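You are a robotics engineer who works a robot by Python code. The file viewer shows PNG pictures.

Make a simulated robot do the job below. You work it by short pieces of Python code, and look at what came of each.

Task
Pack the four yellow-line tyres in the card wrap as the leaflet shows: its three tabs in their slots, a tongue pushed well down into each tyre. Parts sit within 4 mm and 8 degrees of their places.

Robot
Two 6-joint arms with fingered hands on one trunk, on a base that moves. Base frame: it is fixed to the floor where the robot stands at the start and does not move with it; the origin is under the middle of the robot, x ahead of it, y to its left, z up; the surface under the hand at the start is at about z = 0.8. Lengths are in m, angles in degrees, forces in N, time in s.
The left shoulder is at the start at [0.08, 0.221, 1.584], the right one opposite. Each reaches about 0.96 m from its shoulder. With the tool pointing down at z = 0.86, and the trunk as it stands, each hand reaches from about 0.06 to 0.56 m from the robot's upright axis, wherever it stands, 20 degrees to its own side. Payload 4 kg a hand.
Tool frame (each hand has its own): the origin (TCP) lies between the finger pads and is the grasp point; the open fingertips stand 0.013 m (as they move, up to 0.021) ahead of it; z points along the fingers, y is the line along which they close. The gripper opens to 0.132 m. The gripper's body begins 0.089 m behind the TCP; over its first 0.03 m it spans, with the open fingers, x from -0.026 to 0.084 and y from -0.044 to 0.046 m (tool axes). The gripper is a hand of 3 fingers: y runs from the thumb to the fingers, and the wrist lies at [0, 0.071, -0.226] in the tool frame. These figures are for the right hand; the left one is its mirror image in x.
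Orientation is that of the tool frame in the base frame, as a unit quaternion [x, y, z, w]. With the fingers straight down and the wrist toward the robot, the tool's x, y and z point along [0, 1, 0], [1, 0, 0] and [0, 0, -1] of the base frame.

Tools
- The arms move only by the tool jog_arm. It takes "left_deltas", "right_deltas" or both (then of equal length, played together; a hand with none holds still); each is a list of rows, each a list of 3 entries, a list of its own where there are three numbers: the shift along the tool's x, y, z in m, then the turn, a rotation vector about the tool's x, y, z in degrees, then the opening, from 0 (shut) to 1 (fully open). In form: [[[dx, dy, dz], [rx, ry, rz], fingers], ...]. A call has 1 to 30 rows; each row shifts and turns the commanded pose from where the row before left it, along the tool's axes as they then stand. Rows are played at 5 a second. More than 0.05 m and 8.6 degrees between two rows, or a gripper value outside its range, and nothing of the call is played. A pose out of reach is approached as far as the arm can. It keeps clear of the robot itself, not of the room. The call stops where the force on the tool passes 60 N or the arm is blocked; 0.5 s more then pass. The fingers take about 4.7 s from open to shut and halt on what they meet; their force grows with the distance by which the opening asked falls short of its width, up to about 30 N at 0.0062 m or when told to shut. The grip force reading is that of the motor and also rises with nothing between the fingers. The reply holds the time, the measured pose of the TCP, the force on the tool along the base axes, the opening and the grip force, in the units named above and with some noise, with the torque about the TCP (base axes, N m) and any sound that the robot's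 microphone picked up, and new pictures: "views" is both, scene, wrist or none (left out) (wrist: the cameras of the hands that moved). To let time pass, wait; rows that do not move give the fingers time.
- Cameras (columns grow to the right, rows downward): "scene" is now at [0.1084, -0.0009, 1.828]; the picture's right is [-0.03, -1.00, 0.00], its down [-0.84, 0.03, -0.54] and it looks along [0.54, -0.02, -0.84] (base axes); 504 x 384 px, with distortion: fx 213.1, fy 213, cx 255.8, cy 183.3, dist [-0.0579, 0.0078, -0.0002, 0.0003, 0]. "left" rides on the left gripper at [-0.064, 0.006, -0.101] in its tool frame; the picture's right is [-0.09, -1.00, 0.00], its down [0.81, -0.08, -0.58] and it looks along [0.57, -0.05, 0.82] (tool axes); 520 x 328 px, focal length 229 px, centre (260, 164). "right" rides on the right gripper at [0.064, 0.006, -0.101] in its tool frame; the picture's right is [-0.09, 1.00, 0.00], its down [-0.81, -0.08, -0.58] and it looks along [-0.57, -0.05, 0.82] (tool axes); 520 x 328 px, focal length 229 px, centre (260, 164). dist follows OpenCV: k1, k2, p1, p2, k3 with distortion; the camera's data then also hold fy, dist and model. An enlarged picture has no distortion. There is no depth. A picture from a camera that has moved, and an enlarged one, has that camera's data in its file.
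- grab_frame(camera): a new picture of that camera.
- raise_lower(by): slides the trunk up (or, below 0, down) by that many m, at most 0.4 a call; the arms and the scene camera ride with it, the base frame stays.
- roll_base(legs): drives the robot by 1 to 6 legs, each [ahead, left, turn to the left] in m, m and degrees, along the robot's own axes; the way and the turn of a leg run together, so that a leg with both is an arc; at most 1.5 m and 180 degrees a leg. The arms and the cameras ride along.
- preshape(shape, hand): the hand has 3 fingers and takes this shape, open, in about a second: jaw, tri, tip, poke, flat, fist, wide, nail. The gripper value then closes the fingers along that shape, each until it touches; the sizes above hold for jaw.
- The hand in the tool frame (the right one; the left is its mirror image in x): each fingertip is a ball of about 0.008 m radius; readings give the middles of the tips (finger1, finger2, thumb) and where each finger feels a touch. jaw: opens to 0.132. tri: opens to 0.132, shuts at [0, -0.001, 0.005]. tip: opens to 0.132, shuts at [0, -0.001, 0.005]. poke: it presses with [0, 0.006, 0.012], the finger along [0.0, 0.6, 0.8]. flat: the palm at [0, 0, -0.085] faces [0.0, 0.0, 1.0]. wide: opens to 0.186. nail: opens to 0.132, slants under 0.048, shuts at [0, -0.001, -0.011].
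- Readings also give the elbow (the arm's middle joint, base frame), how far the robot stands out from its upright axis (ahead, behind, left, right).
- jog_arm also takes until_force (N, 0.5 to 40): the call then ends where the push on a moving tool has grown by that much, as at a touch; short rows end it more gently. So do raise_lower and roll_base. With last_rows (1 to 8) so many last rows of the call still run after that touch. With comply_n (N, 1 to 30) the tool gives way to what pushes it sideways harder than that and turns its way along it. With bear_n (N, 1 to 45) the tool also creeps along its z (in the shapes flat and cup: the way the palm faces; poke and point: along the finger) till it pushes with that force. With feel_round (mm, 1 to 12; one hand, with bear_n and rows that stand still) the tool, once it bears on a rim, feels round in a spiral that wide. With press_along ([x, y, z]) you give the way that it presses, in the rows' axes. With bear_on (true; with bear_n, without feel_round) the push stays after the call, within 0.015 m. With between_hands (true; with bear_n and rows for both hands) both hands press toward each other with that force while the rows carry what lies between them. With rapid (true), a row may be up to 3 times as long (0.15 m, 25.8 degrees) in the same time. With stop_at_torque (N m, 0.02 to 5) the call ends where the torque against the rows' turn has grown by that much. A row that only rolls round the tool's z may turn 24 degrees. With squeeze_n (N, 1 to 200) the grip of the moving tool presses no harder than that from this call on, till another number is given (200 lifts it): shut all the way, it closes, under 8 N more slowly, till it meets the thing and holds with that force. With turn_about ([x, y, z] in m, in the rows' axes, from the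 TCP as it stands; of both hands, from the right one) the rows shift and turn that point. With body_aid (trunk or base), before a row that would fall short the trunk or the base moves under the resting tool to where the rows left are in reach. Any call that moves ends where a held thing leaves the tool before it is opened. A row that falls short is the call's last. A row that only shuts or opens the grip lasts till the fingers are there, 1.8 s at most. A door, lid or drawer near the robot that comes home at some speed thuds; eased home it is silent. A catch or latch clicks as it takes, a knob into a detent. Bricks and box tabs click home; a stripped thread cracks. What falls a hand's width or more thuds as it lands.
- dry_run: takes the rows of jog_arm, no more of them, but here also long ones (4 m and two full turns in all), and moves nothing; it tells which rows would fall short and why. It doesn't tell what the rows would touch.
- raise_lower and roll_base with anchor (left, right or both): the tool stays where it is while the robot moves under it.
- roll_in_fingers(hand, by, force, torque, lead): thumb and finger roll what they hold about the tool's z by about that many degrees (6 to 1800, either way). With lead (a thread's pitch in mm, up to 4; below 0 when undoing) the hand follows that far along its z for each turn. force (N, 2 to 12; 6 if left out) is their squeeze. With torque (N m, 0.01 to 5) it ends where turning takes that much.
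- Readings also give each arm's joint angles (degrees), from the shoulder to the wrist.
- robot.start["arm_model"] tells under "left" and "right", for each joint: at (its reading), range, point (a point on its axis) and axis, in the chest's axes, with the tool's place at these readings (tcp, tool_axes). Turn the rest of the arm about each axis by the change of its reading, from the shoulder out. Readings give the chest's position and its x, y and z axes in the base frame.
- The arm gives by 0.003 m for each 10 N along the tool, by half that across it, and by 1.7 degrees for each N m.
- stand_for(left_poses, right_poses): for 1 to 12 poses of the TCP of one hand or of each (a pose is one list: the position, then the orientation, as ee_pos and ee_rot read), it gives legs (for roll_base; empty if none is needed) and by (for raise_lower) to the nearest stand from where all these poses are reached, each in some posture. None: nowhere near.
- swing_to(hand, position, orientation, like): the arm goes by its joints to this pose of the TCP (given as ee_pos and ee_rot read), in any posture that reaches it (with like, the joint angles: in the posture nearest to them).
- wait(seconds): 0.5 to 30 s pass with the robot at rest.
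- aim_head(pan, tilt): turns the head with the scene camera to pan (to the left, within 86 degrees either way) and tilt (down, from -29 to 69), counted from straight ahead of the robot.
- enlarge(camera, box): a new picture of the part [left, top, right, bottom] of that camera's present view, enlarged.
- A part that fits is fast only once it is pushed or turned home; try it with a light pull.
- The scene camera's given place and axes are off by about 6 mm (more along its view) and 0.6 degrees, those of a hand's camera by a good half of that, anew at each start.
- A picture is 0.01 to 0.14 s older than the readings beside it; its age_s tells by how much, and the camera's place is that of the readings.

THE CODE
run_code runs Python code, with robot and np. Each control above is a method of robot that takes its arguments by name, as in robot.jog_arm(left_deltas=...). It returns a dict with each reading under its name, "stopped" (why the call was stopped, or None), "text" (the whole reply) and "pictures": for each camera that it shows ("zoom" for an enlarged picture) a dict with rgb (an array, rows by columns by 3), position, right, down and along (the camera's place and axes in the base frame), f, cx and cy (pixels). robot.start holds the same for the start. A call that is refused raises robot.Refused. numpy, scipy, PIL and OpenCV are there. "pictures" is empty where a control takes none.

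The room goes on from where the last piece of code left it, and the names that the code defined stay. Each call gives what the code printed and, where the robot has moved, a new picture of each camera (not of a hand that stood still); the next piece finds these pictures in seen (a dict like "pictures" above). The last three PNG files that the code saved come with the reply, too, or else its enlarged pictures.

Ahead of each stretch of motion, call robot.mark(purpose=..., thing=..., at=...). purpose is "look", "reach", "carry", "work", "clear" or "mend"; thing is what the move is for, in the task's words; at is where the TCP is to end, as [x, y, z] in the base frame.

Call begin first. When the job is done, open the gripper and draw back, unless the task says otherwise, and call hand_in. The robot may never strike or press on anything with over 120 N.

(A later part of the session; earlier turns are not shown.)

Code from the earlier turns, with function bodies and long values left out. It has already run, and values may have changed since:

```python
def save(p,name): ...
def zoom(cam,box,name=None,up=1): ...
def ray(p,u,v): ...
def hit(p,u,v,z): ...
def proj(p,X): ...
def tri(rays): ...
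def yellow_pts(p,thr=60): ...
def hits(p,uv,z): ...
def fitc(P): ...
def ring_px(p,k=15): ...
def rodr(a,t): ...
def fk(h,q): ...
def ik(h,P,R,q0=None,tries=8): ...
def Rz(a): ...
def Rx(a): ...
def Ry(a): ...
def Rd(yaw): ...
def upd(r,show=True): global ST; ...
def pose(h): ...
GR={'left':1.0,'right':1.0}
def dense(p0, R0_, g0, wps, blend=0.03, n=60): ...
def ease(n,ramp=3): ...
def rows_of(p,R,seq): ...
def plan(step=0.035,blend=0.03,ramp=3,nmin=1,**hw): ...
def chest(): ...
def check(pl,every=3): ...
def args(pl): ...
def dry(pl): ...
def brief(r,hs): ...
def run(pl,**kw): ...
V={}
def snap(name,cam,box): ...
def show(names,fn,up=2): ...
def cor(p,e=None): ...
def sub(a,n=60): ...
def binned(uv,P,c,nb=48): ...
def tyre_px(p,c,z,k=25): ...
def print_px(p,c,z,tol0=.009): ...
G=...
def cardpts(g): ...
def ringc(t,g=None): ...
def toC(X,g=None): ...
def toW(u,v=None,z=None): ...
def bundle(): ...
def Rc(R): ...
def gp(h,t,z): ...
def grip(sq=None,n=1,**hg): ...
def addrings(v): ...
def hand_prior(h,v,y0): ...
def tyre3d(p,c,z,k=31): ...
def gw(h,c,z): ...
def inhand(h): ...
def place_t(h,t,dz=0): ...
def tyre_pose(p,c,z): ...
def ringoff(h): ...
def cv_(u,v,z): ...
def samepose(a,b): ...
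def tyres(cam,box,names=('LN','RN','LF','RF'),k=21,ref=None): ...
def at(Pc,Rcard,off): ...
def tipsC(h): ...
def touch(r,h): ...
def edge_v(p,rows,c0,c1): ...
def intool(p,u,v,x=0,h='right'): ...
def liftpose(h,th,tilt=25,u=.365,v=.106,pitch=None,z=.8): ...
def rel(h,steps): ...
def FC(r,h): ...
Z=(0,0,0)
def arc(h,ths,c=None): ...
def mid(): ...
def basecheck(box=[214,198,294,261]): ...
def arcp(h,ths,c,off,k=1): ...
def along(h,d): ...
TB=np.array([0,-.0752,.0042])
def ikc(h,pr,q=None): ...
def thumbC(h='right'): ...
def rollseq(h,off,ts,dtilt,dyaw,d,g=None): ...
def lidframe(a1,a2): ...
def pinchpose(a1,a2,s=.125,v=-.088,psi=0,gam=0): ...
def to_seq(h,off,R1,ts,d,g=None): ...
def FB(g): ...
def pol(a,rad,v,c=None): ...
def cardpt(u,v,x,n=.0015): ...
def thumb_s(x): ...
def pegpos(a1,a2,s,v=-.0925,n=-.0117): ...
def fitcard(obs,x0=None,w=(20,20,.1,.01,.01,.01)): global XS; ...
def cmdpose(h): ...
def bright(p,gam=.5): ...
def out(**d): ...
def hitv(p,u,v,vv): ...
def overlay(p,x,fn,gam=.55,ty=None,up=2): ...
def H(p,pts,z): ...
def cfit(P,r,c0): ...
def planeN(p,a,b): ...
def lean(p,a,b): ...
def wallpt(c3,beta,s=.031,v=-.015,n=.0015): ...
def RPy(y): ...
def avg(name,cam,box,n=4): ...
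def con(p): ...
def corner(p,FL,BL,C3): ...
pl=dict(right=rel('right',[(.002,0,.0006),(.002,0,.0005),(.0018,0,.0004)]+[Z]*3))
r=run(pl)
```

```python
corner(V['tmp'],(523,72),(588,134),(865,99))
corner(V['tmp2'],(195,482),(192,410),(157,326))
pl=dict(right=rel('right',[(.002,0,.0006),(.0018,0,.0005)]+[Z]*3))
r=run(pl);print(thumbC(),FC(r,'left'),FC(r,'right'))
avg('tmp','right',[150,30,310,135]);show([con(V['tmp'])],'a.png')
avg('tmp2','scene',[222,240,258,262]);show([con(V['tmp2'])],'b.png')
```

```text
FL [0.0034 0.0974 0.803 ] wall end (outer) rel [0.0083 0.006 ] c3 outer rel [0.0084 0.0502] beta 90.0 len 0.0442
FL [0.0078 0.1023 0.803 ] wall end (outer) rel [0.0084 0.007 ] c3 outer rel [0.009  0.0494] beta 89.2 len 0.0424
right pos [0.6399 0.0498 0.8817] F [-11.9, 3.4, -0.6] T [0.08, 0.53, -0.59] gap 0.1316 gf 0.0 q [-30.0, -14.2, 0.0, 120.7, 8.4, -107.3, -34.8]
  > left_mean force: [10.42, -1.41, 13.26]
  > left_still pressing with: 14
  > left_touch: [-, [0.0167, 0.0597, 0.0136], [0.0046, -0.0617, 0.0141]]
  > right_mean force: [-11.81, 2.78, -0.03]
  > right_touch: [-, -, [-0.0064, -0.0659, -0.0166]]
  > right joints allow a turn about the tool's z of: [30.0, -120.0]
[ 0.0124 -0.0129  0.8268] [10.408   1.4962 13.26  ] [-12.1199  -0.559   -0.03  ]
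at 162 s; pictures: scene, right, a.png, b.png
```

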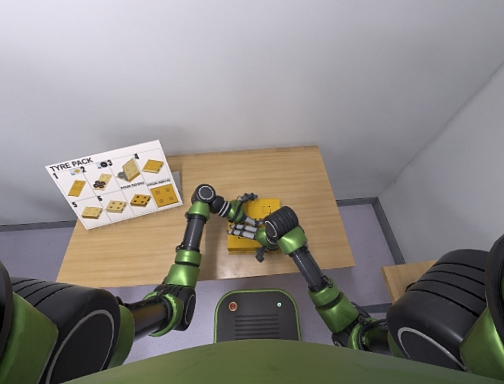

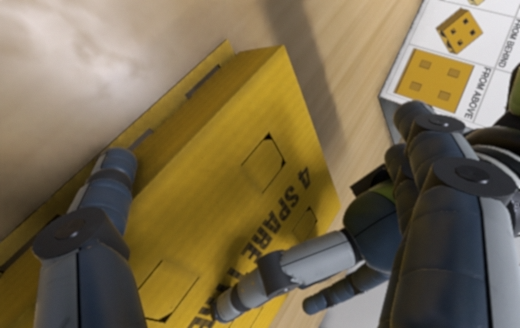

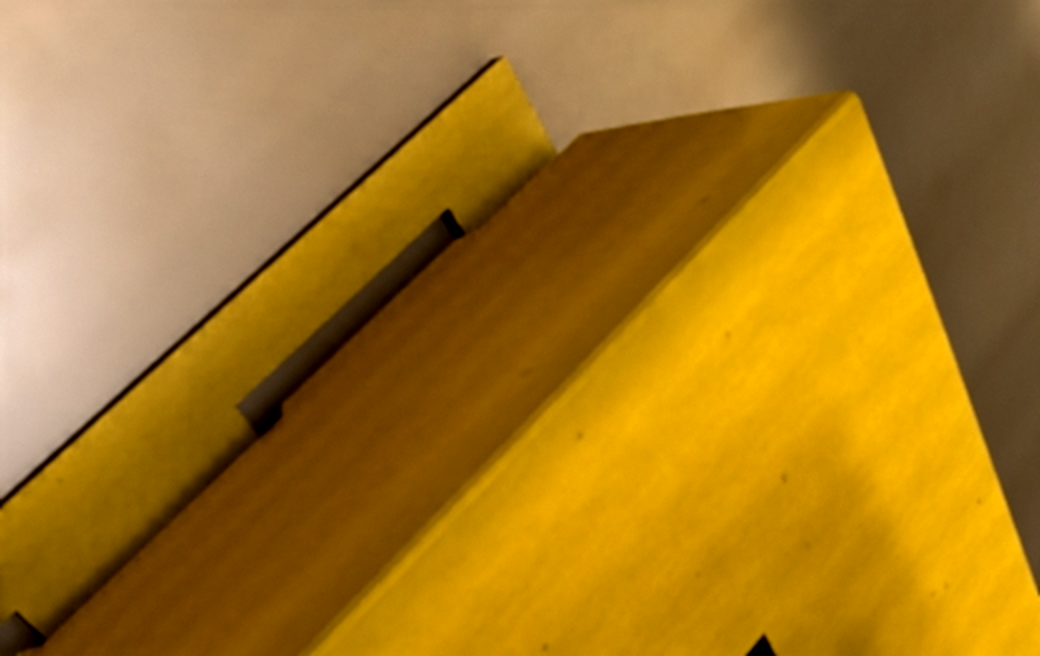

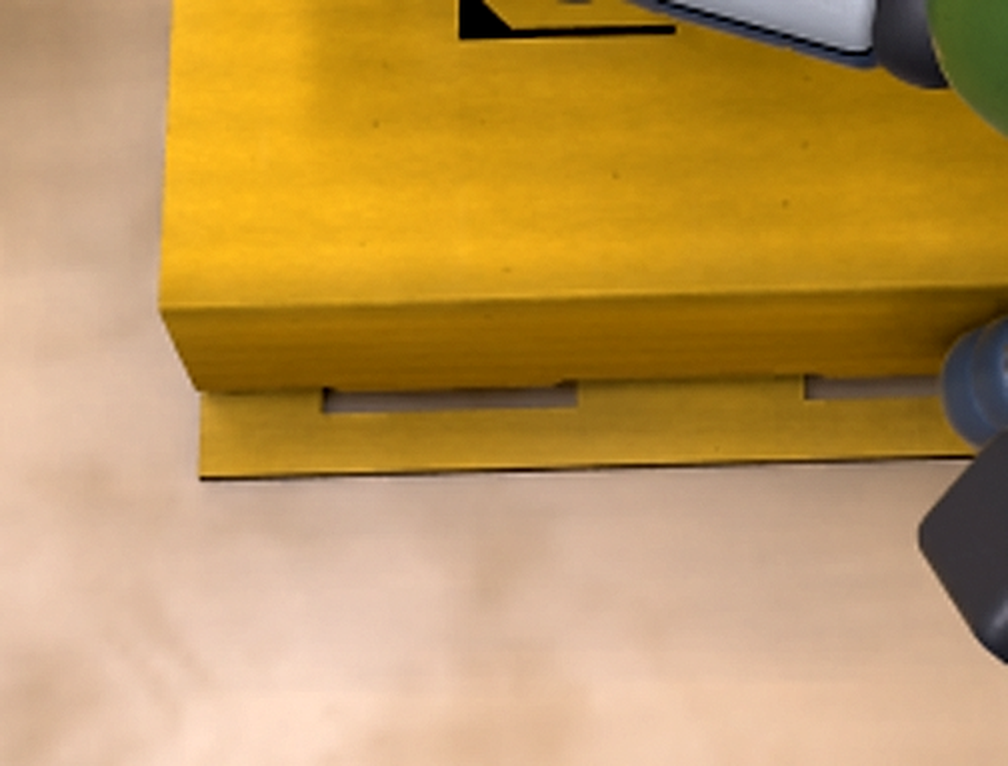

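```python
corner(V['tmp'],(502,57),(581,133),(853,91))
corner(V['tmp2'],(200,477),(197,389),(160,311))
def pitchseq(h,off,steps):
    P,R=pose(h);c=P+R@off;out=[];A=Rz(G['hd'])
    for du,dz,dp in steps:
        c=c+cv_(du,0,dz);R=A@Ry(-dp)@A.T@R;out.append((c-R@off,R,GR[h]))
    return out
pl=dict(right=pitchseq('right',TB,[(.0004,-.0002,3),(.0005,-.0002,3),(.0006,-.0001,2)]+[(0,0,0)]*3))
r=run(pl);print(thumbC(),FC(r,'left'),FC(r,'right'))
avg('tmp','right',[150,10,310,115]);show([con(V['tmp'])],'a.png')
avg('tmp2','scene',[222,240,258,262]);show([con(V['tmp2'])],'b.png')
```

```text
FL [0.0055 0.0986 0.803 ] wall end (outer) rel [0.0102 0.0071] c3 outer rel [0.0098 0.0511] beta 90.6 len 0.044
FL [0.0087 0.1017 0.803 ] wall end (outer) rel [0.0105 0.0078] c3 outer rel [0.0096 0.0522] beta 91.1 len 0.0444
right pos [0.6327 0.051  0.8836] F [-11.6, 1.6, -1.6] T [0.1, 0.5, -0.56] gap 0.1318 gf 0.1 q [-33.9, -18.9, 0.0, 124.2, 3.6, -99.4, -33.4]
  > left_mean force: [10.56, -0.22, 14.08]
  > left_still pressing with: 14
  > left_touch: [-, [0.0158, 0.0572, 0.0139], [0.0046, -0.0607, 0.0128]]
  > right_mean force: [-11.42, 1.85, -0.79]
  > right_touch: [-, -, [-0.0056, -0.0726, 0.0048]]
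  > right joints allow a turn about the tool's z of: [220.0, -120.0]
[ 0.0133 -0.0139  0.8258] [10.2169  2.6791 14.08  ] [-11.4902  -1.3468  -0.79  ]
at 163 s; pictures: scene, right, a.png, b.png
```

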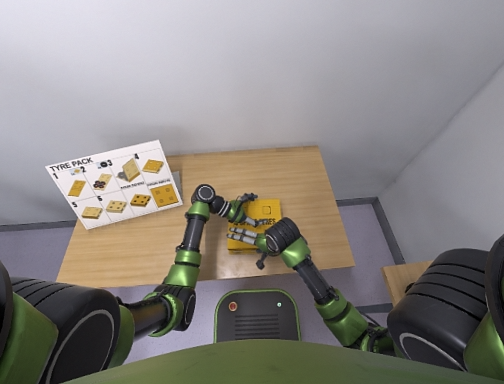

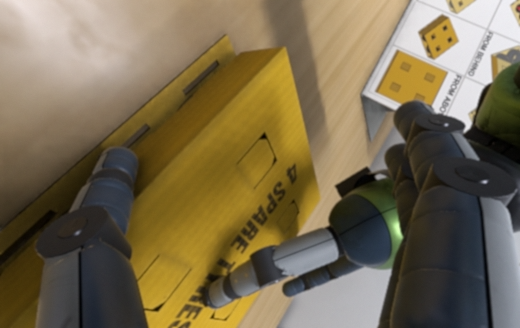

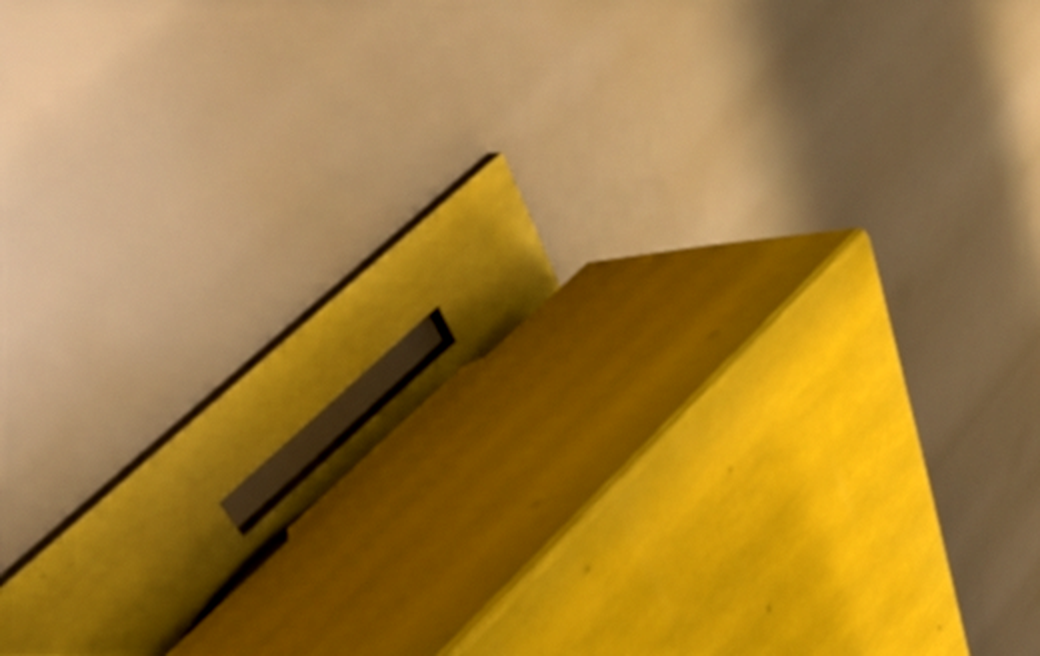

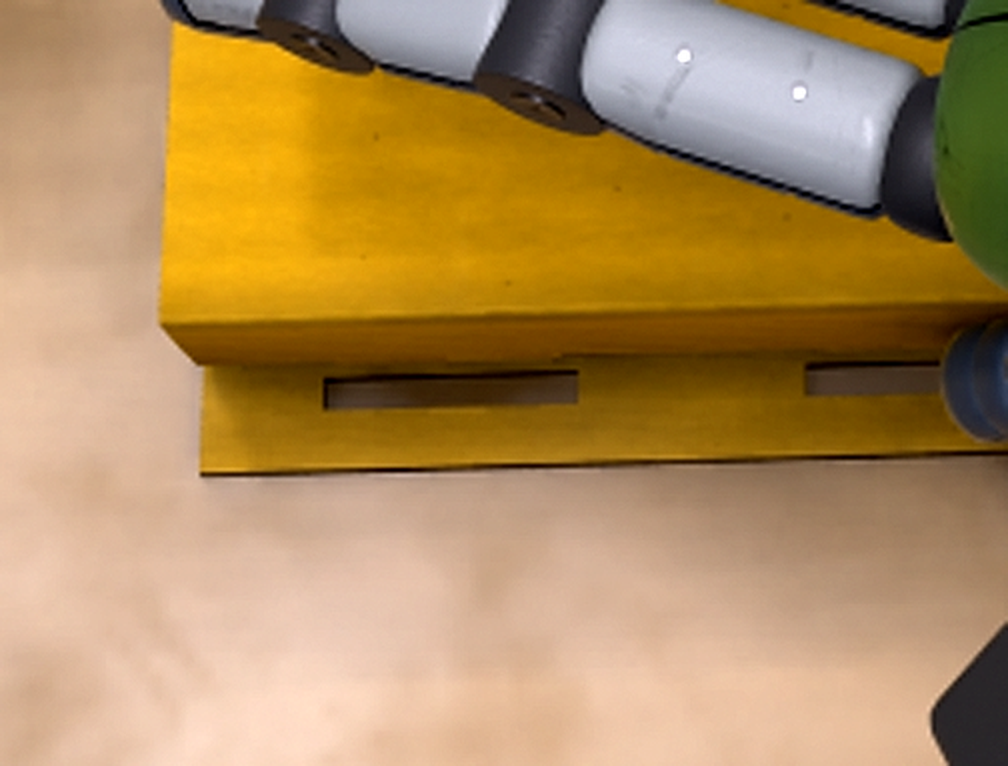

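```python
corner(V['tmp'],(499,152),(588,262),(864,228))
corner(V['tmp2'],(201,472),(199,364),(160,325))
robot.mark(purpose='work',thing="the card wrap's three tabs into their slots",at=(pose('right')[0]+cv_(-.005,0,-.008)).tolist())
pl=dict(right=rel('right',[(-.0015,0,-.001),(-.0015,0,-.001),(-.001,0,-.0005)]+[Z]*3))
r=run(pl);print(thumbC(),FC(r,'left'),FC(r,'right'))
avg('tmp','right',[150,10,310,115]);show([con(V['tmp'])],'a.png')
avg('tmp2','scene',[222,240,258,262]);show([con(V['tmp2'])],'b.png')
```

```text
FL [0.0049 0.098  0.803 ] wall end (outer) rel [0.0132 0.0077] c3 outer rel [0.0075 0.0516] beta 97.5 len 0.0442
FL [0.0093 0.1015 0.803 ] wall end (outer) rel [0.0133 0.0076] c3 outer rel [0.0069 0.0524] beta 98.2 len 0.0452
right pos [0.6285 0.0513 0.8831] F [-9.3, 0.0, 0.0] T [-0.02, 0.37, -0.42] gap 0.1319 gf 0.1 q [-34.4, -19.3, 0.0, 124.1, 3.3, -98.7, -33.2]
  > left_mean force: [9.56, 1.35, 14.45]
  > left_still pressing with: 14
  > left_touch: [-, [0.0159, 0.0554, 0.0136], -]
  > right_mean force: [-9.16, -0.2, 0.03]
  > right_touch: [-, -, [-0.0076, -0.0661, -0.0162]]
  > right joints allow a turn about the tool's z of: [220.0, -120.0]
[ 0.0096 -0.0148  0.8252] [ 8.8253  3.9154 14.45  ] [-8.7554 -2.6998  0.03  ]
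at 165 s; pictures: scene, a.png, b.png
```

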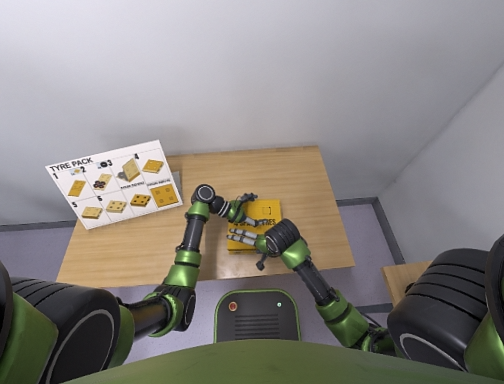

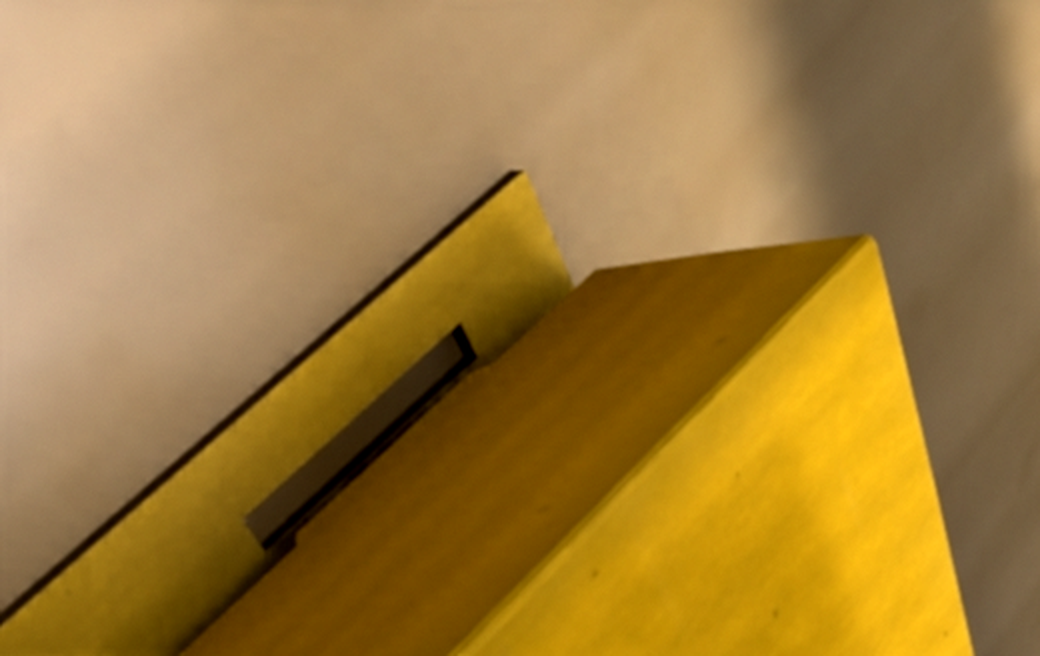

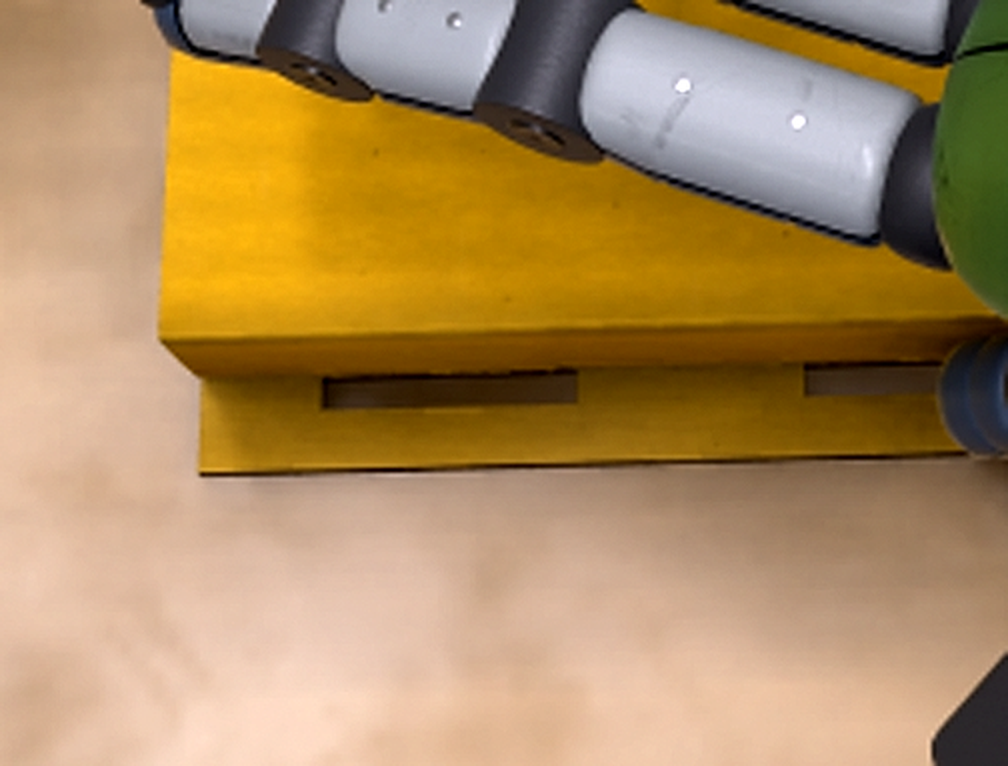

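```python
corner(V['tmp'],(523,170),(595,269),(871,235))
corner(V['tmp2'],(200,472),(198,377),(159,339))
pl=dict(left=rel('left',[(.0015,0,0),(.0015,0,0),(.001,0,0)]+[Z]*3))
r=run(pl,bear_n=14,bear_on=True,press_along=along('left',(0,0,-1)));print(tipsC('left'),thumbC(),FC(r,'left'),FC(r,'right'))
avg('tmp','right',[150,10,310,115]);show([con(V['tmp'])],'a.png')
avg('tmp2','scene',[222,240,258,262]);show([con(V['tmp2'])],'b.png')
```

```text
FL [0.0047 0.0961 0.803 ] wall end (outer) rel [0.0119 0.0057] c3 outer rel [0.0057 0.0495] beta 98.1 len 0.0443
FL [0.0093 0.1016 0.803 ] wall end (outer) rel [0.0117 0.007 ] c3 outer rel [0.0052 0.0516] beta 98.2 len 0.0451
left pos [ 0.7549 -0.0359  0.8667] F [5.7, 1.5, 14.7] T [0.08, -0.96, 0.11] gap 0.0937 gf 0.0 q [-7.1, 1.8, 0.0, 89.2, 62.0, -104.4, 16.2]
  > left_mean force: [6.12, 3.04, 14.97]
  > left_still pressing with: 14
  > left_touch: [-, [0.016, 0.0541, 0.0136], -]
  > right_mean force: [-7.81, 0.13, -0.14]
  > right_touch: [-, -, [-0.0066, -0.0715, 0.0055]]
  > left joints allow a turn about the tool's z of: [160.0, -130.0]
[[ 0.2251 -0.0089  0.8746]
 [ 0.2191  0.0035  0.8555]
 [ 0.1221 -0.0441  0.8618]] [ 0.0102 -0.0148  0.8256] [ 5.0541  4.5992 14.97  ] [-7.5473 -2.0129 -0.14  ]
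at 166 s; pictures: scene, a.png, b.png
```

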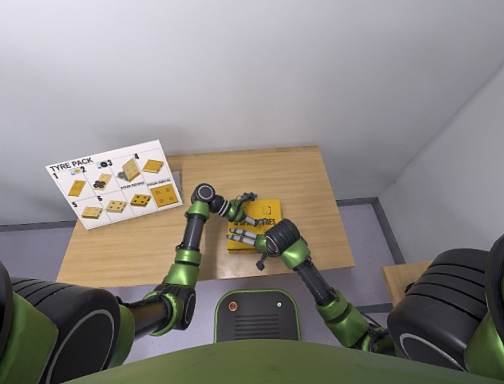

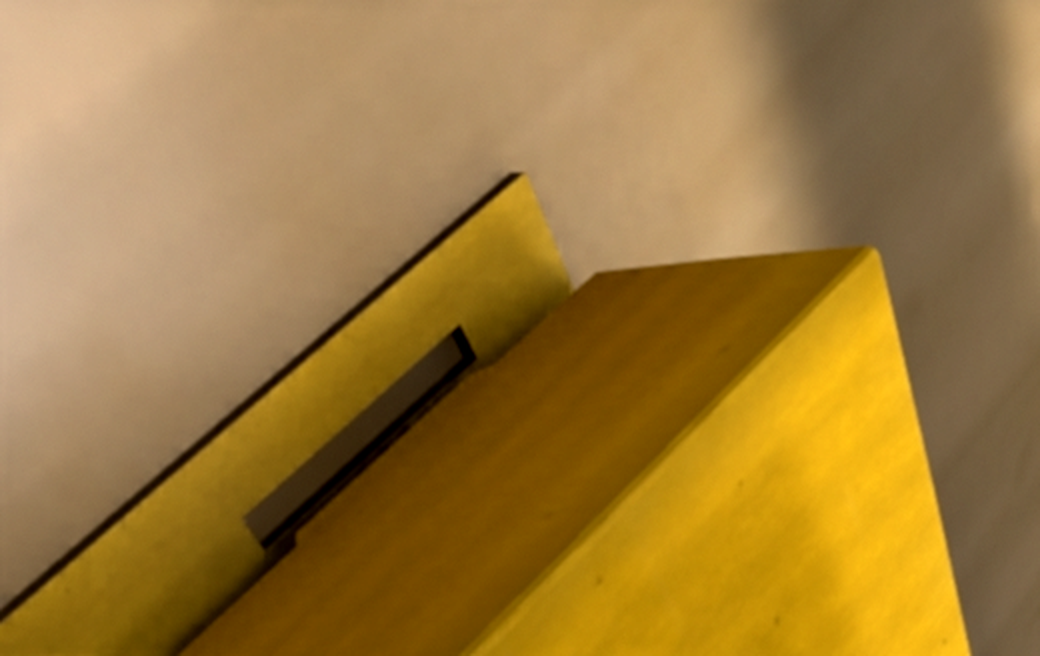

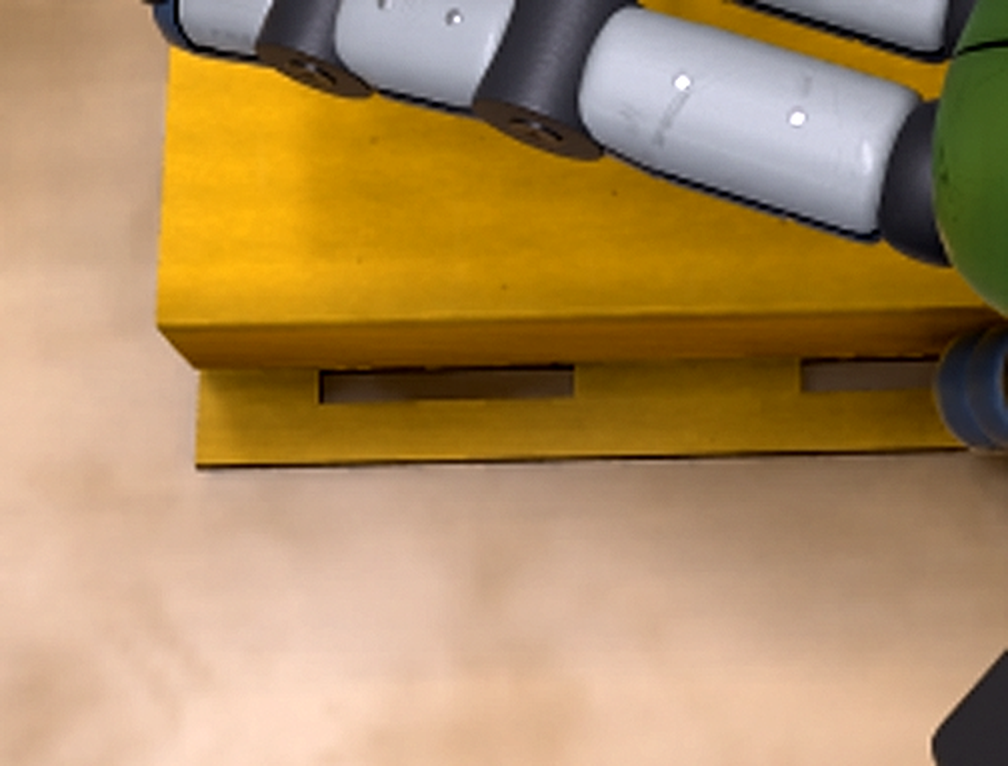

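```python
corner(V['tmp'],(523,172),(596,273),(876,247))
pl=dict(left=rel('left',[(.001,0,0)]*3+[Z]*3),right=rel('right',[(-.0012,0,-.0004)]*3+[Z]*3))
r=run(pl);print(tipsC('left'),thumbC(),FC(r,'left'),FC(r,'right'))
avg('tmp','right',[150,10,310,115]);show([con(V['tmp'])],'a.png')
avg('tmp2','scene',[222,240,258,262]);show([con(V['tmp2'])],'b.png')
```

```text
FL [0.0064 0.0991 0.803 ] wall end (outer) rel [0.0122 0.0058] c3 outer rel [0.0066 0.0501] beta 97.2 len 0.0446
left pos [ 0.7574 -0.0362  0.8679] F [1.8, 1.4, 14.1] T [0.09, -0.84, 0.04] gap 0.0934 gf 0.1 q [-7.0, 2.2, 0.0, 88.7, 62.1, -104.6, 16.3]
right pos [0.6274 0.0541 0.8819] F [-2.5, 0.1, -0.1] T [-0.06, 0.18, -0.14] gap 0.1316 gf 0.1 q [-34.7, -19.8, 0.0, 124.2, 3.2, -97.8, -33.5]
  > left_mean force: [2.02, 2.15, 14.6]
  > left_touch: [-, [0.0158, 0.054, 0.0148], -]
  > right_mean force: [-3.81, -0.6, 0.11]
  > right_touch: [-, -, [-0.0067, -0.074, 0.0061]]
  > left joints allow a turn about the tool's z of: [170.0, -130.0]
  > right joints allow a turn about the tool's z of: [220.0, -120.0]
[[ 0.2276 -0.0086  0.8757]
 [ 0.2206  0.0052  0.8564]
 [ 0.1246 -0.0437  0.8632]] [ 0.0087 -0.0125  0.8238] [ 1.3543  2.6208 14.6   ] [-3.5002 -1.62    0.11  ]
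at 169 s; pictures: scene, a.png, b.png
```

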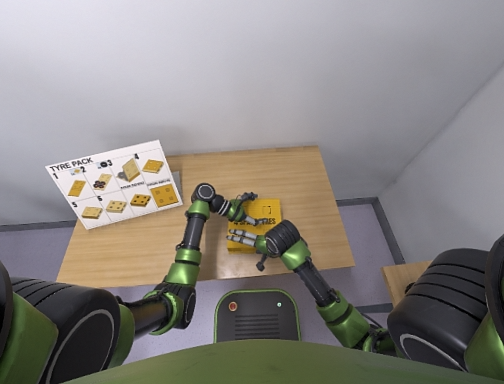

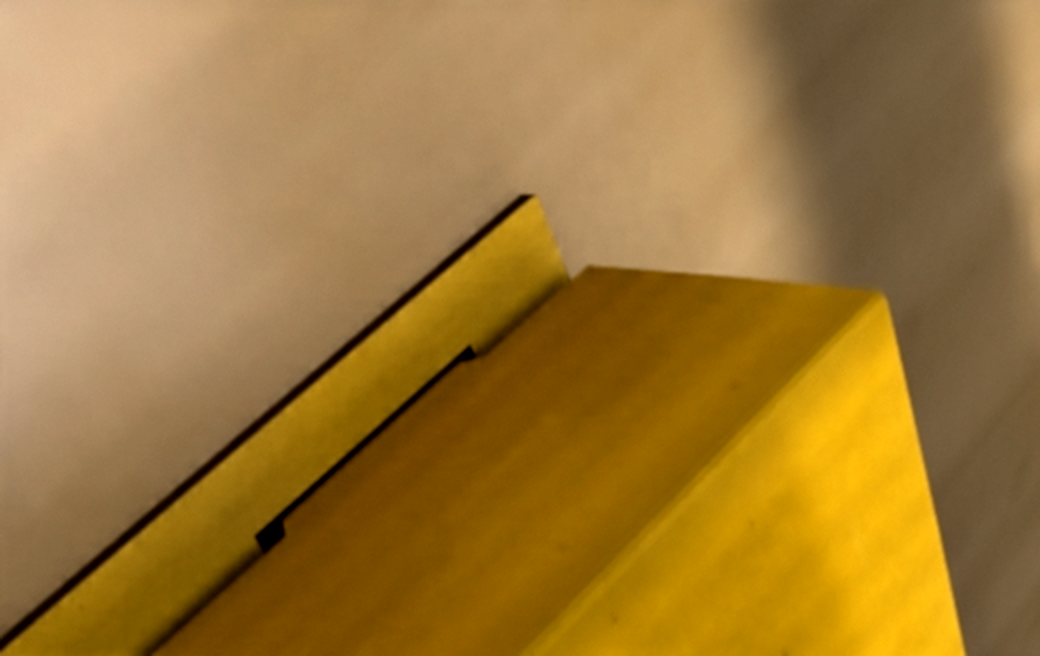

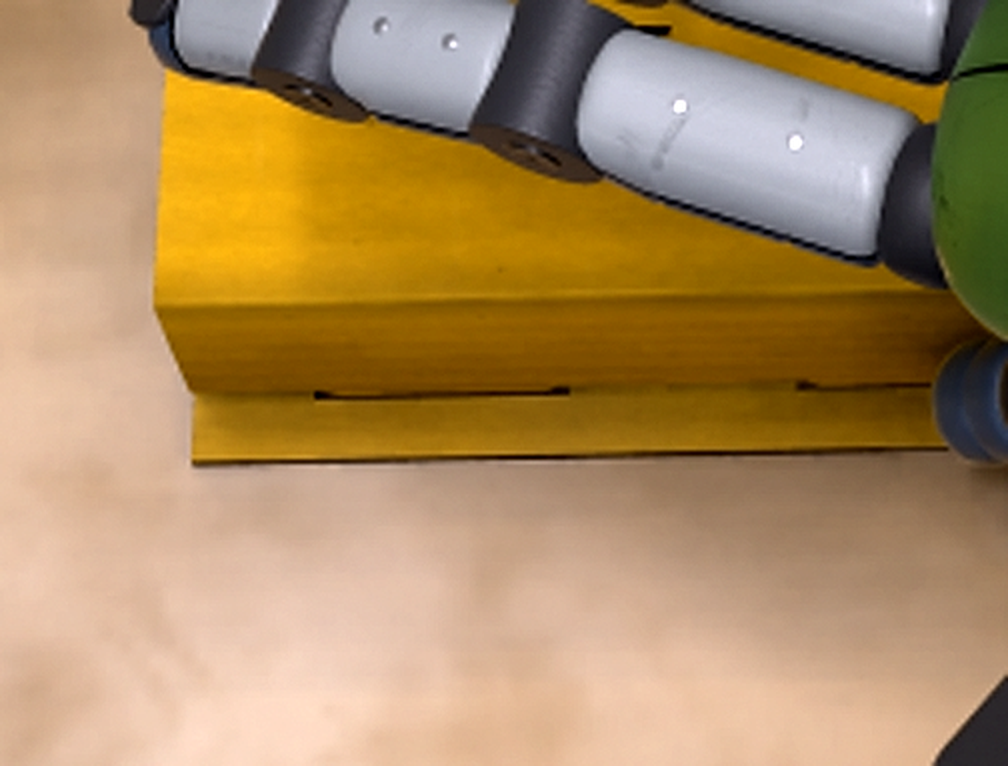

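```python
corner(V['tmp'],(535,194),(589,265),(884,291))
corner(V['tmp2'],(192,461),(191,391),(155,305))
pl=dict(right=rel('right',[(.0002,0,-.0015)]*4+[Z]*3))
r=run(pl);print(tipsC('left'),thumbC(),FC(r,'left'),FC(r,'right'))
avg('tmp','right',[150,10,310,115]);show([con(V['tmp'])],'a.png')
avg('tmp2','scene',[222,240,258,262]);show([con(V['tmp2'])],'b.png')
```

```text
FL [0.0062 0.0982 0.803 ] wall end (outer) rel [0.0085 0.0046] c3 outer rel [0.0085 0.0487] beta 90.1 len 0.0441
FL [0.0107 0.1025 0.803 ] wall end (outer) rel [0.0087 0.0046] c3 outer rel [0.0092 0.0481] beta 89.3 len 0.0435
right pos [0.628  0.055  0.8764] F [-3.8, 1.8, 1.7] T [-0.02, 0.26, -0.2] gap 0.13 gf 0.0 q [-34.9, -19.6, 0.0, 123.3, 3.0, -97.0, -33.1]
  > left_mean force: [1.77, -1.33, 14.21]
  > left_touch: [-, [0.0158, 0.058, 0.0128], -]
  > right_mean force: [-3.82, 0.68, 2.29]
  > right_touch: [-, -, [-0.0062, -0.0728, 0.0058]]
  > right joints allow a turn about the tool's z of: [220.0, -120.0]
[[ 0.2266 -0.0117  0.8738]
 [ 0.2231  0.0028  0.8546]
 [ 0.1233 -0.0462  0.8615]] [ 0.0089 -0.0116  0.8185] [ 2.0665 -0.7947 14.21  ] [-3.8602 -0.3917  2.29  ]
at 171 s; pictures: scene, right, a.png, b.png
```

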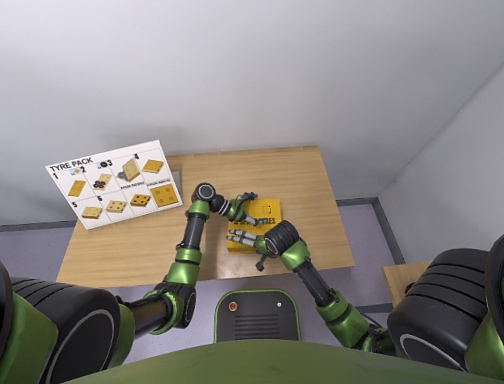

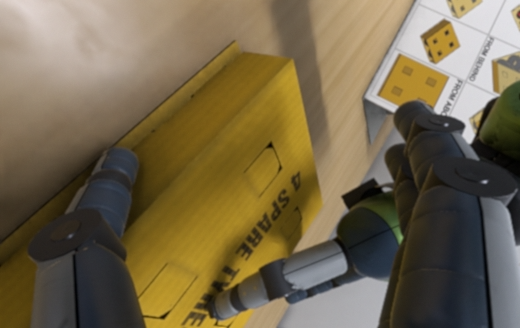

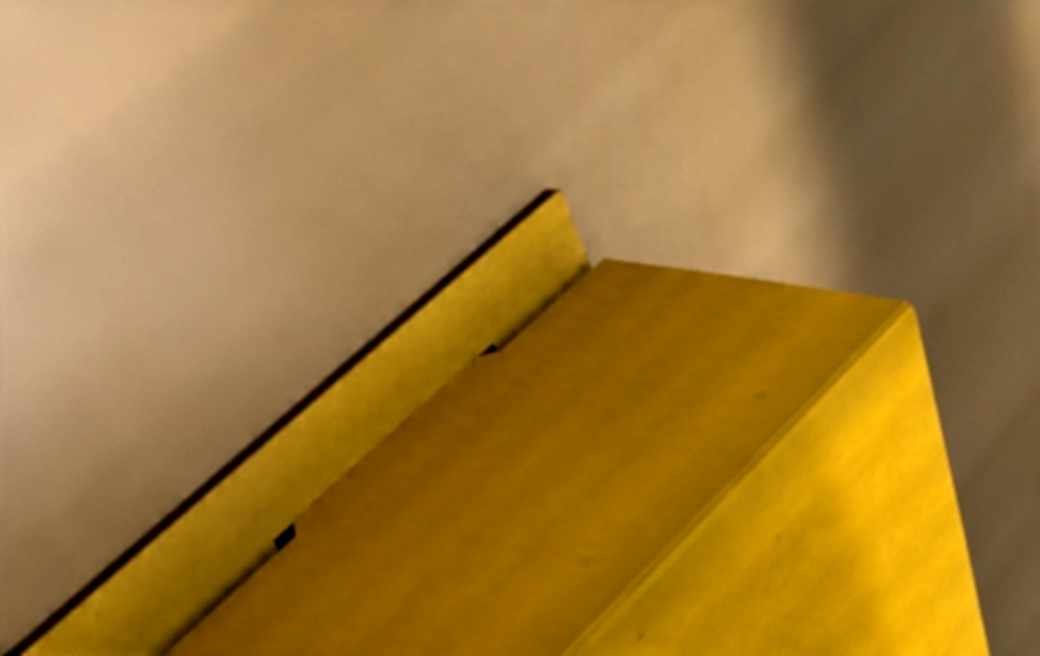

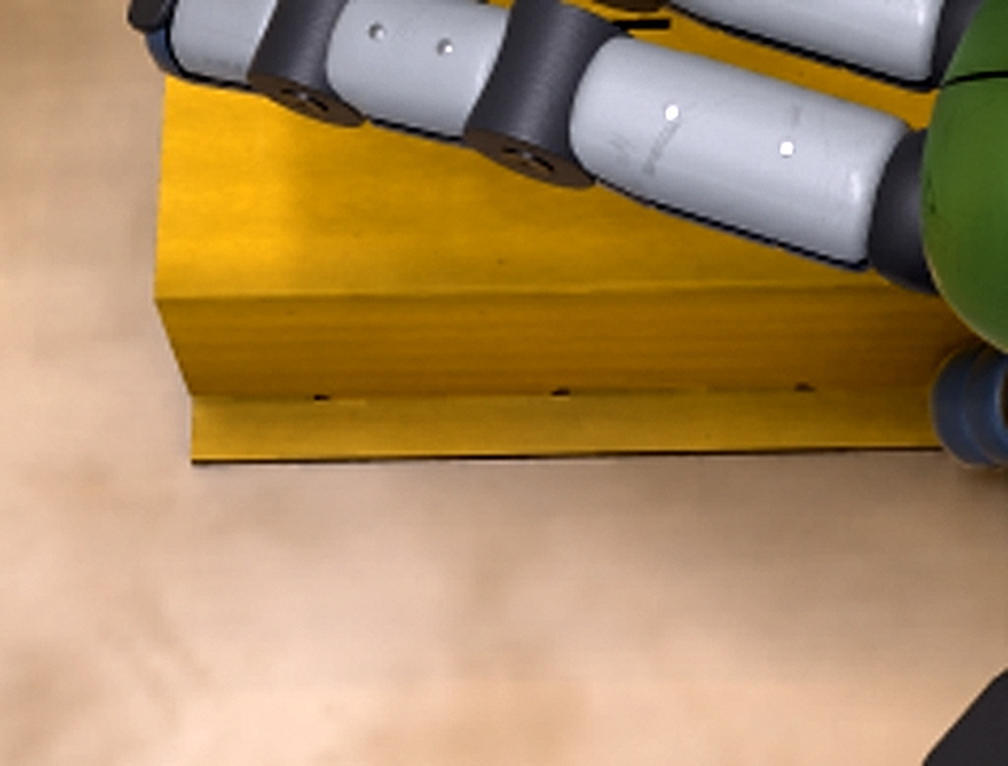

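```python
corner(V['tmp'],(560,189),(604,259),(911,302))
pl=dict(right=rel('right',[(.001,0,0),(.001,0,-.0005),(.0005,0,-.001)]+[Z]*3))
r=run(pl);print(tipsC('left'),thumbC(),FC(r,'left'),FC(r,'right'))
avg('tmp','right',[150,10,310,115]);show([con(V['tmp'])],'a.png')
avg('tmp2','scene',[222,240,258,262]);show([con(V['tmp2'])],'b.png')
```

```text
FL [0.0072 0.0989 0.803 ] wall end (outer) rel [0.0083 0.003 ] c3 outer rel [0.01   0.0474] beta 87.9 len 0.0444
right pos [0.6312 0.0521 0.8731] F [-6.1, 1.6, 1.7] T [0.04, 0.34, -0.28] gap 0.1319 gf 0.0 q [-34.5, -19.4, 0.0, 122.8, 3.2, -96.9, -33.3]
  > left_mean force: [1.77, -0.34, 14.55]
  > left_touch: [-, [0.0163, 0.0582, 0.0145], -]
  > right_mean force: [-5.65, 2.49, 2.36]
  > right_touch: [-, -, [-0.0057, -0.0737, 0.006]]
  > right joints allow a turn about the tool's z of: [220.0, -120.0]
  > heard: click, click, click
[[ 0.2264 -0.0113  0.8742]
 [ 0.2229  0.0032  0.855 ]
 [ 0.1232 -0.046   0.8617]] [ 0.0124 -0.0133  0.8151] [ 1.7955  0.1575 14.55  ] [-6.1158  0.8483  2.36  ]
at 172 s; pictures: scene, a.png, b.png
```

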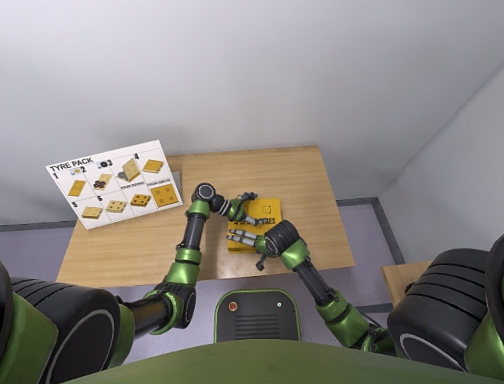

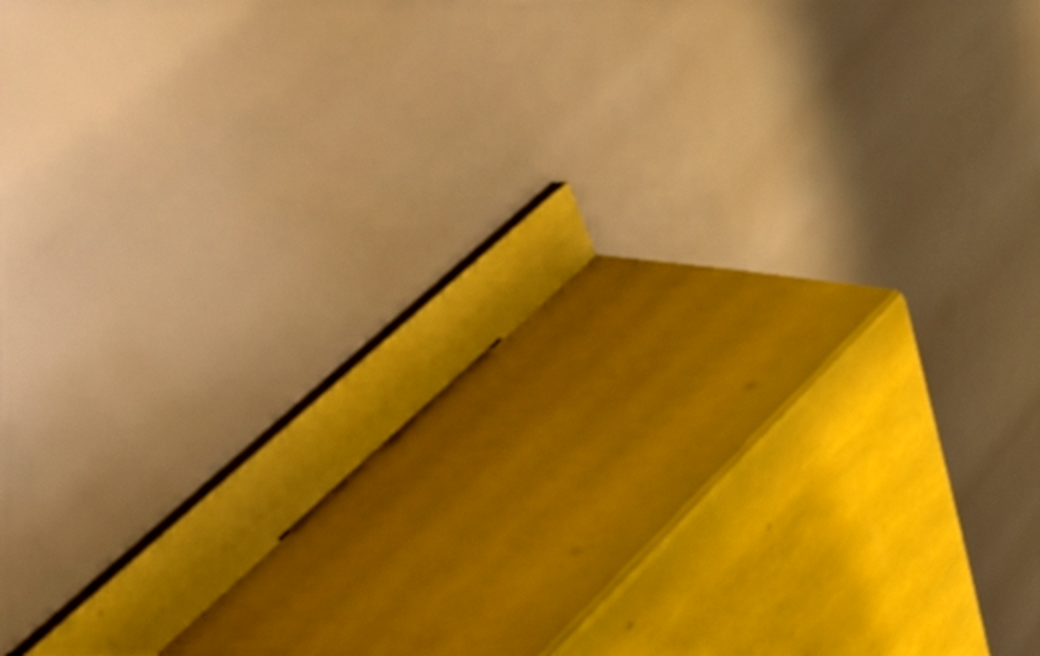

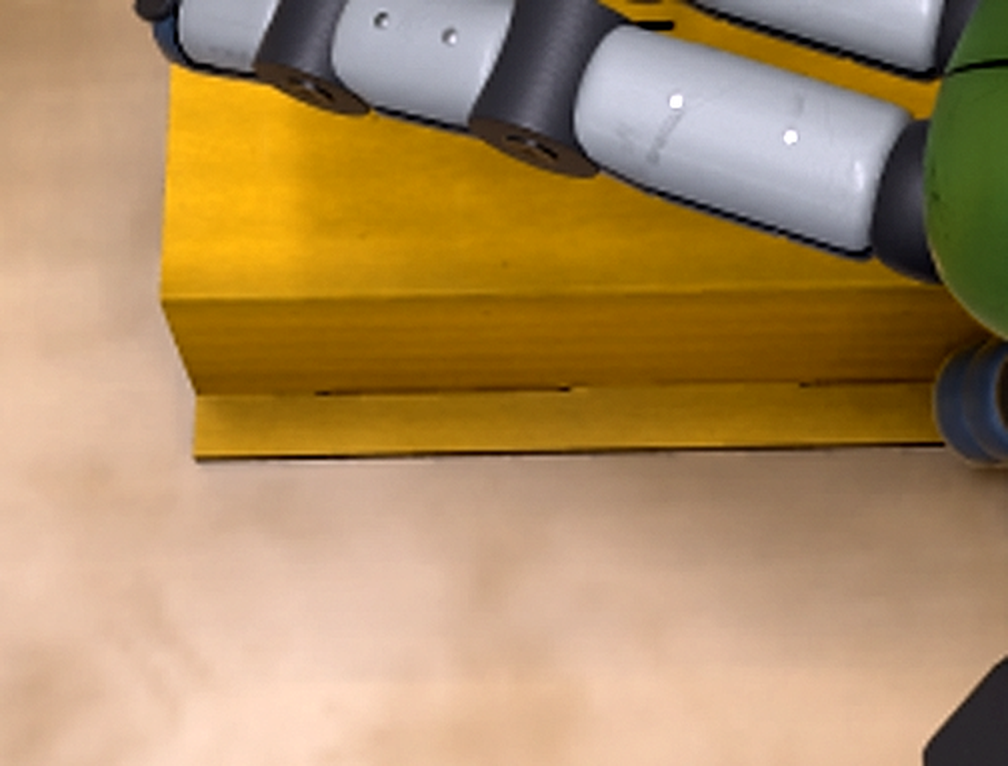

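```python
corner(V['tmp'],(567,182),(596,254),(902,290))
corner(V['tmp2'],(194,456),(198,394),(161,301))
def RT(h,yw=172,tl=20,p=15):
    s=1 if h=='right' else -1
    return Rx(s*tl)@Ry(p)@Rd(s*yw)
for yw in(165,172):
  for u in(.074,.176):
    for z in(.827,.875):
        pr=at([u,-.047,z],RT('right',yw),TB);q,e=ikc('right',pr,np.array([-20,-20,120,-10,-70,-140.]));print(yw,u,z,np.round(q),round(e,4),toC(pr[0]+pr[1]@[-.012,.074,.005]),toC(pr[0]+pr[1]@[0,.071,-.226]))
Pl,Rl_=cmdpose('left');Pr,Rr_=cmdpose('right')
wl=[(Pl+[0,0,.03],),at([.17,.10,.895],Rz(30)@Ry(-10)@Rx(-50)@Rd(-66),TB),at([.178,.08,.89],Rx(-32)@Rd(-120),TB),at([.18,.055,.875],RT('left'),TB)]
wr=[(Pr+cv_(-.012,0,.008),),(Pr+cv_(-.012,-.01,.065),),at([.10,-.075,.89],Rx(35)@Rd(115),TB),at([.18,-.063,.875],RT('right'),TB)]
fl,Ll=dense(Pl,Rl_,1.,wl,.02);fr,Lr=dense(Pr,Rr_,1.,wr,.012);print(Ll,Lr)
ts=ease(30,2)[0]
pl=dict(left=[fl(t) for t in ts],right=[fr(t) for t in ts])
check(pl,3)
for i in range(0,30,2):
    a=np.array([pl['left'][i][0]+pl['left'][i][1]@o for o in([0,.074,.005],[0,.07,-.05],TB,[0,0,-.11],[-.075,0,-.1],[0,.071,-.226])]);b=np.array([pl['right'][i][0]+pl['right'][i][1]@o for o in([0,.074,.005],[0,.07,-.05],TB,[0,0,-.11],[.075,0,-.1],[0,.071,-.226])])
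    D=np.linalg.norm(a[:,None]-b[None],axis=2);print(i,D.min().round(3),np.unravel_index(D.argmin(),D.shape),a[:,2].min().round(3),b[:,2].min().round(3))
```

```text
FL [0.0079 0.0997 0.803 ] wall end (outer) rel [0.0087 0.0001] c3 outer rel [0.0099 0.0447] beta 88.4 len 0.0447
FL [0.0111 0.1025 0.803 ] wall end (outer) rel [ 0.0092 -0.0016] c3 outer rel [0.0102 0.0441] beta 88.8 len 0.0457
165 0.074 0.827 [ -28.  -19.  123.   -3.  -79. -134.] 0.0 [-0.0624 -0.012   0.8777] [-0.0028 -0.1     1.0832]
165 0.074 0.875 [ -28.  -17.  130.   -3.  -88. -134.] 0.0 [-0.0624 -0.012   0.9257] [-0.0028 -0.1     1.1312]
165 0.176 0.827 [ -20.   -4.  110.    0.  -80. -141.] 0.0 [ 0.0396 -0.012   0.8777] [ 0.0992 -0.1     1.0832]
165 0.176 0.875 [ -20.   -3.  116.    0.  -88. -141.] 0.0 [ 0.0396 -0.012   0.9257] [ 0.0992 -0.1     1.1312]
172 0.074 0.827 [ -25.  -21.  123.    1.  -75. -143.] 0.0 [-0.0673 -0.029   0.873 ] [-0.0063 -0.1167  1.0781]
172 0.074 0.875 [ -25.  -19.  130.    1.  -83. -142.] 0.0 [-0.0673 -0.029   0.921 ] [-0.0063 -0.1167  1.1261]
172 0.176 0.827 [ -17.   -6.  110.    5.  -77. -150.] 0.0 [ 0.0347 -0.029   0.873 ] [ 0.0957 -0.1167  1.0781]
172 0.176 0.875 [ -17.   -4.  117.    5.  -85. -149.] 0.0 [ 0.0347 -0.029   0.921 ] [ 0.0957 -0.1167  1.1261]
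1.0253118055487702 0.586522138394452
left 0 [ 0.7555 -0.0391  0.8808] [  -7.    3.   90.   63. -106.   18.] 0.0
left 3 [ 0.7717 -0.0166  0.9102] [  -6.    4.   99.   50. -113.    9.] 0.0
left 5 [0.7841 0.0005 0.9227] [  -6.    3.  103.   40. -115.   -2.] 0.0034
left 6 [0.7903 0.009  0.929 ] [  -6.    3.  106.   35. -115.   -8.] 0.0055
left 7 [0.7964 0.0175 0.9352] [  -6.    3.  108.   30. -115.  -14.] 0.0059
left 8 [0.8026 0.0261 0.9415] [  -6.    2.  110.   24. -115.  -20.] 0.0046
left 9 [0.8088 0.0346 0.9478] [  -6.    2.  112.   20. -115.  -26.] 0.0016
left 12 [0.8021 0.0394 0.9501] [  -8.    2.  115.    9. -113.  -46.] 0.0
left 15 [0.7803 0.0318 0.9427] [ -11.    2.  115.    2. -110.  -65.] 0.0
left 18 [0.7585 0.0241 0.9353] [ -16.    1.  116.   -5. -106.  -82.] 0.0
left 21 [0.7376 0.0179 0.9276] [ -20.    0.  117.  -10. -100.  -99.] 0.0
left 24 [0.7281 0.0305 0.9168] [ -19.   -1.  117.   -5.  -92. -119.] 0.0
left 27 [0.719  0.0438 0.9059] [ -17.   -3.  116.    2.  -87. -141.] 0.0
left 29 [0.7145 0.0505 0.9005] [ -16.   -3.  116.    6.  -85. -152.] 0.0
right 0 [0.6249 0.0539 0.8785] [-35. -19. 123.   3. -98. -33.] 0.0
right 3 [0.6186 0.0457 0.9335] [ -34.  -19.  132.    3. -107.  -34.] 0.0
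right 6 [0.6278 0.0307 0.9361] [ -30.  -16.  132.   -0. -109.  -49.] 0.0
right 9 [0.6378 0.0154 0.9348] [ -27.  -14.  130.   -4. -108.  -64.] 0.0
right 12 [0.6479 0.     0.9334] [ -25.  -11.  128.   -7. -106.  -79.] 0.0
right 15 [ 0.6566 -0.0136  0.9303] [ -23.   -9.  127.   -8. -103.  -93.] 0.0
right 18 [ 0.6625 -0.0238  0.9237] [ -21.   -8.  125.   -6.  -98. -106.] 0.0
right 21 [ 0.6684 -0.034   0.9171] [ -19.   -7.  123.   -3.  -93. -119.] 0.0
right 24 [ 0.6743 -0.0442  0.9104] [ -17.   -6.  120.    0.  -89. -132.] 0.0
right 27 [ 0.6803 -0.0544  0.9038] [ -15.   -5.  118.    4.  -87. -145.] 0.0
right 29 [ 0.6832 -0.0595  0.9005] [ -15.   -4.  117.    6.  -85. -152.] 0.0
0 0.1 (np.int64(3), np.int64(0)) 0.876 0.821
2 0.105 (np.int64(3), np.int64(0)) 0.886 0.858
4 0.111 (np.int64(3), np.int64(0)) 0.884 0.88
6 0.101 (np.int64(4), np.int64(1)) 0.885 0.881
8 0.094 (np.int64(4), np.int64(0)) 0.888 0.883
10 0.093 (np.int64(4), np.int64(0)) 0.894 0.885
12 0.087 (np.int64(4), np.int64(0)) 0.891 0.887
14 0.089 (np.int64(4), np.int64(0)) 0.888 0.89
16 0.099 (np.int64(4), np.int64(0)) 0.887 0.888
18 0.098 (np.int64(0), np.int64(3)) 0.888 0.885
20 0.08 (np.int64(0), np.int64(1)) 0.889 0.883
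22 0.061 (np.int64(0), np.int64(1)) 0.888 0.881
24 0.046 (np.int64(0), np.int64(0)) 0.884 0.879
26 0.061 (np.int64(0), np.int64(0)) 0.88 0.877
28 0.095 (np.int64(0), np.int64(0)) 0.876 0.875
at 172 s; pictures: none, as the robot has not moved
```

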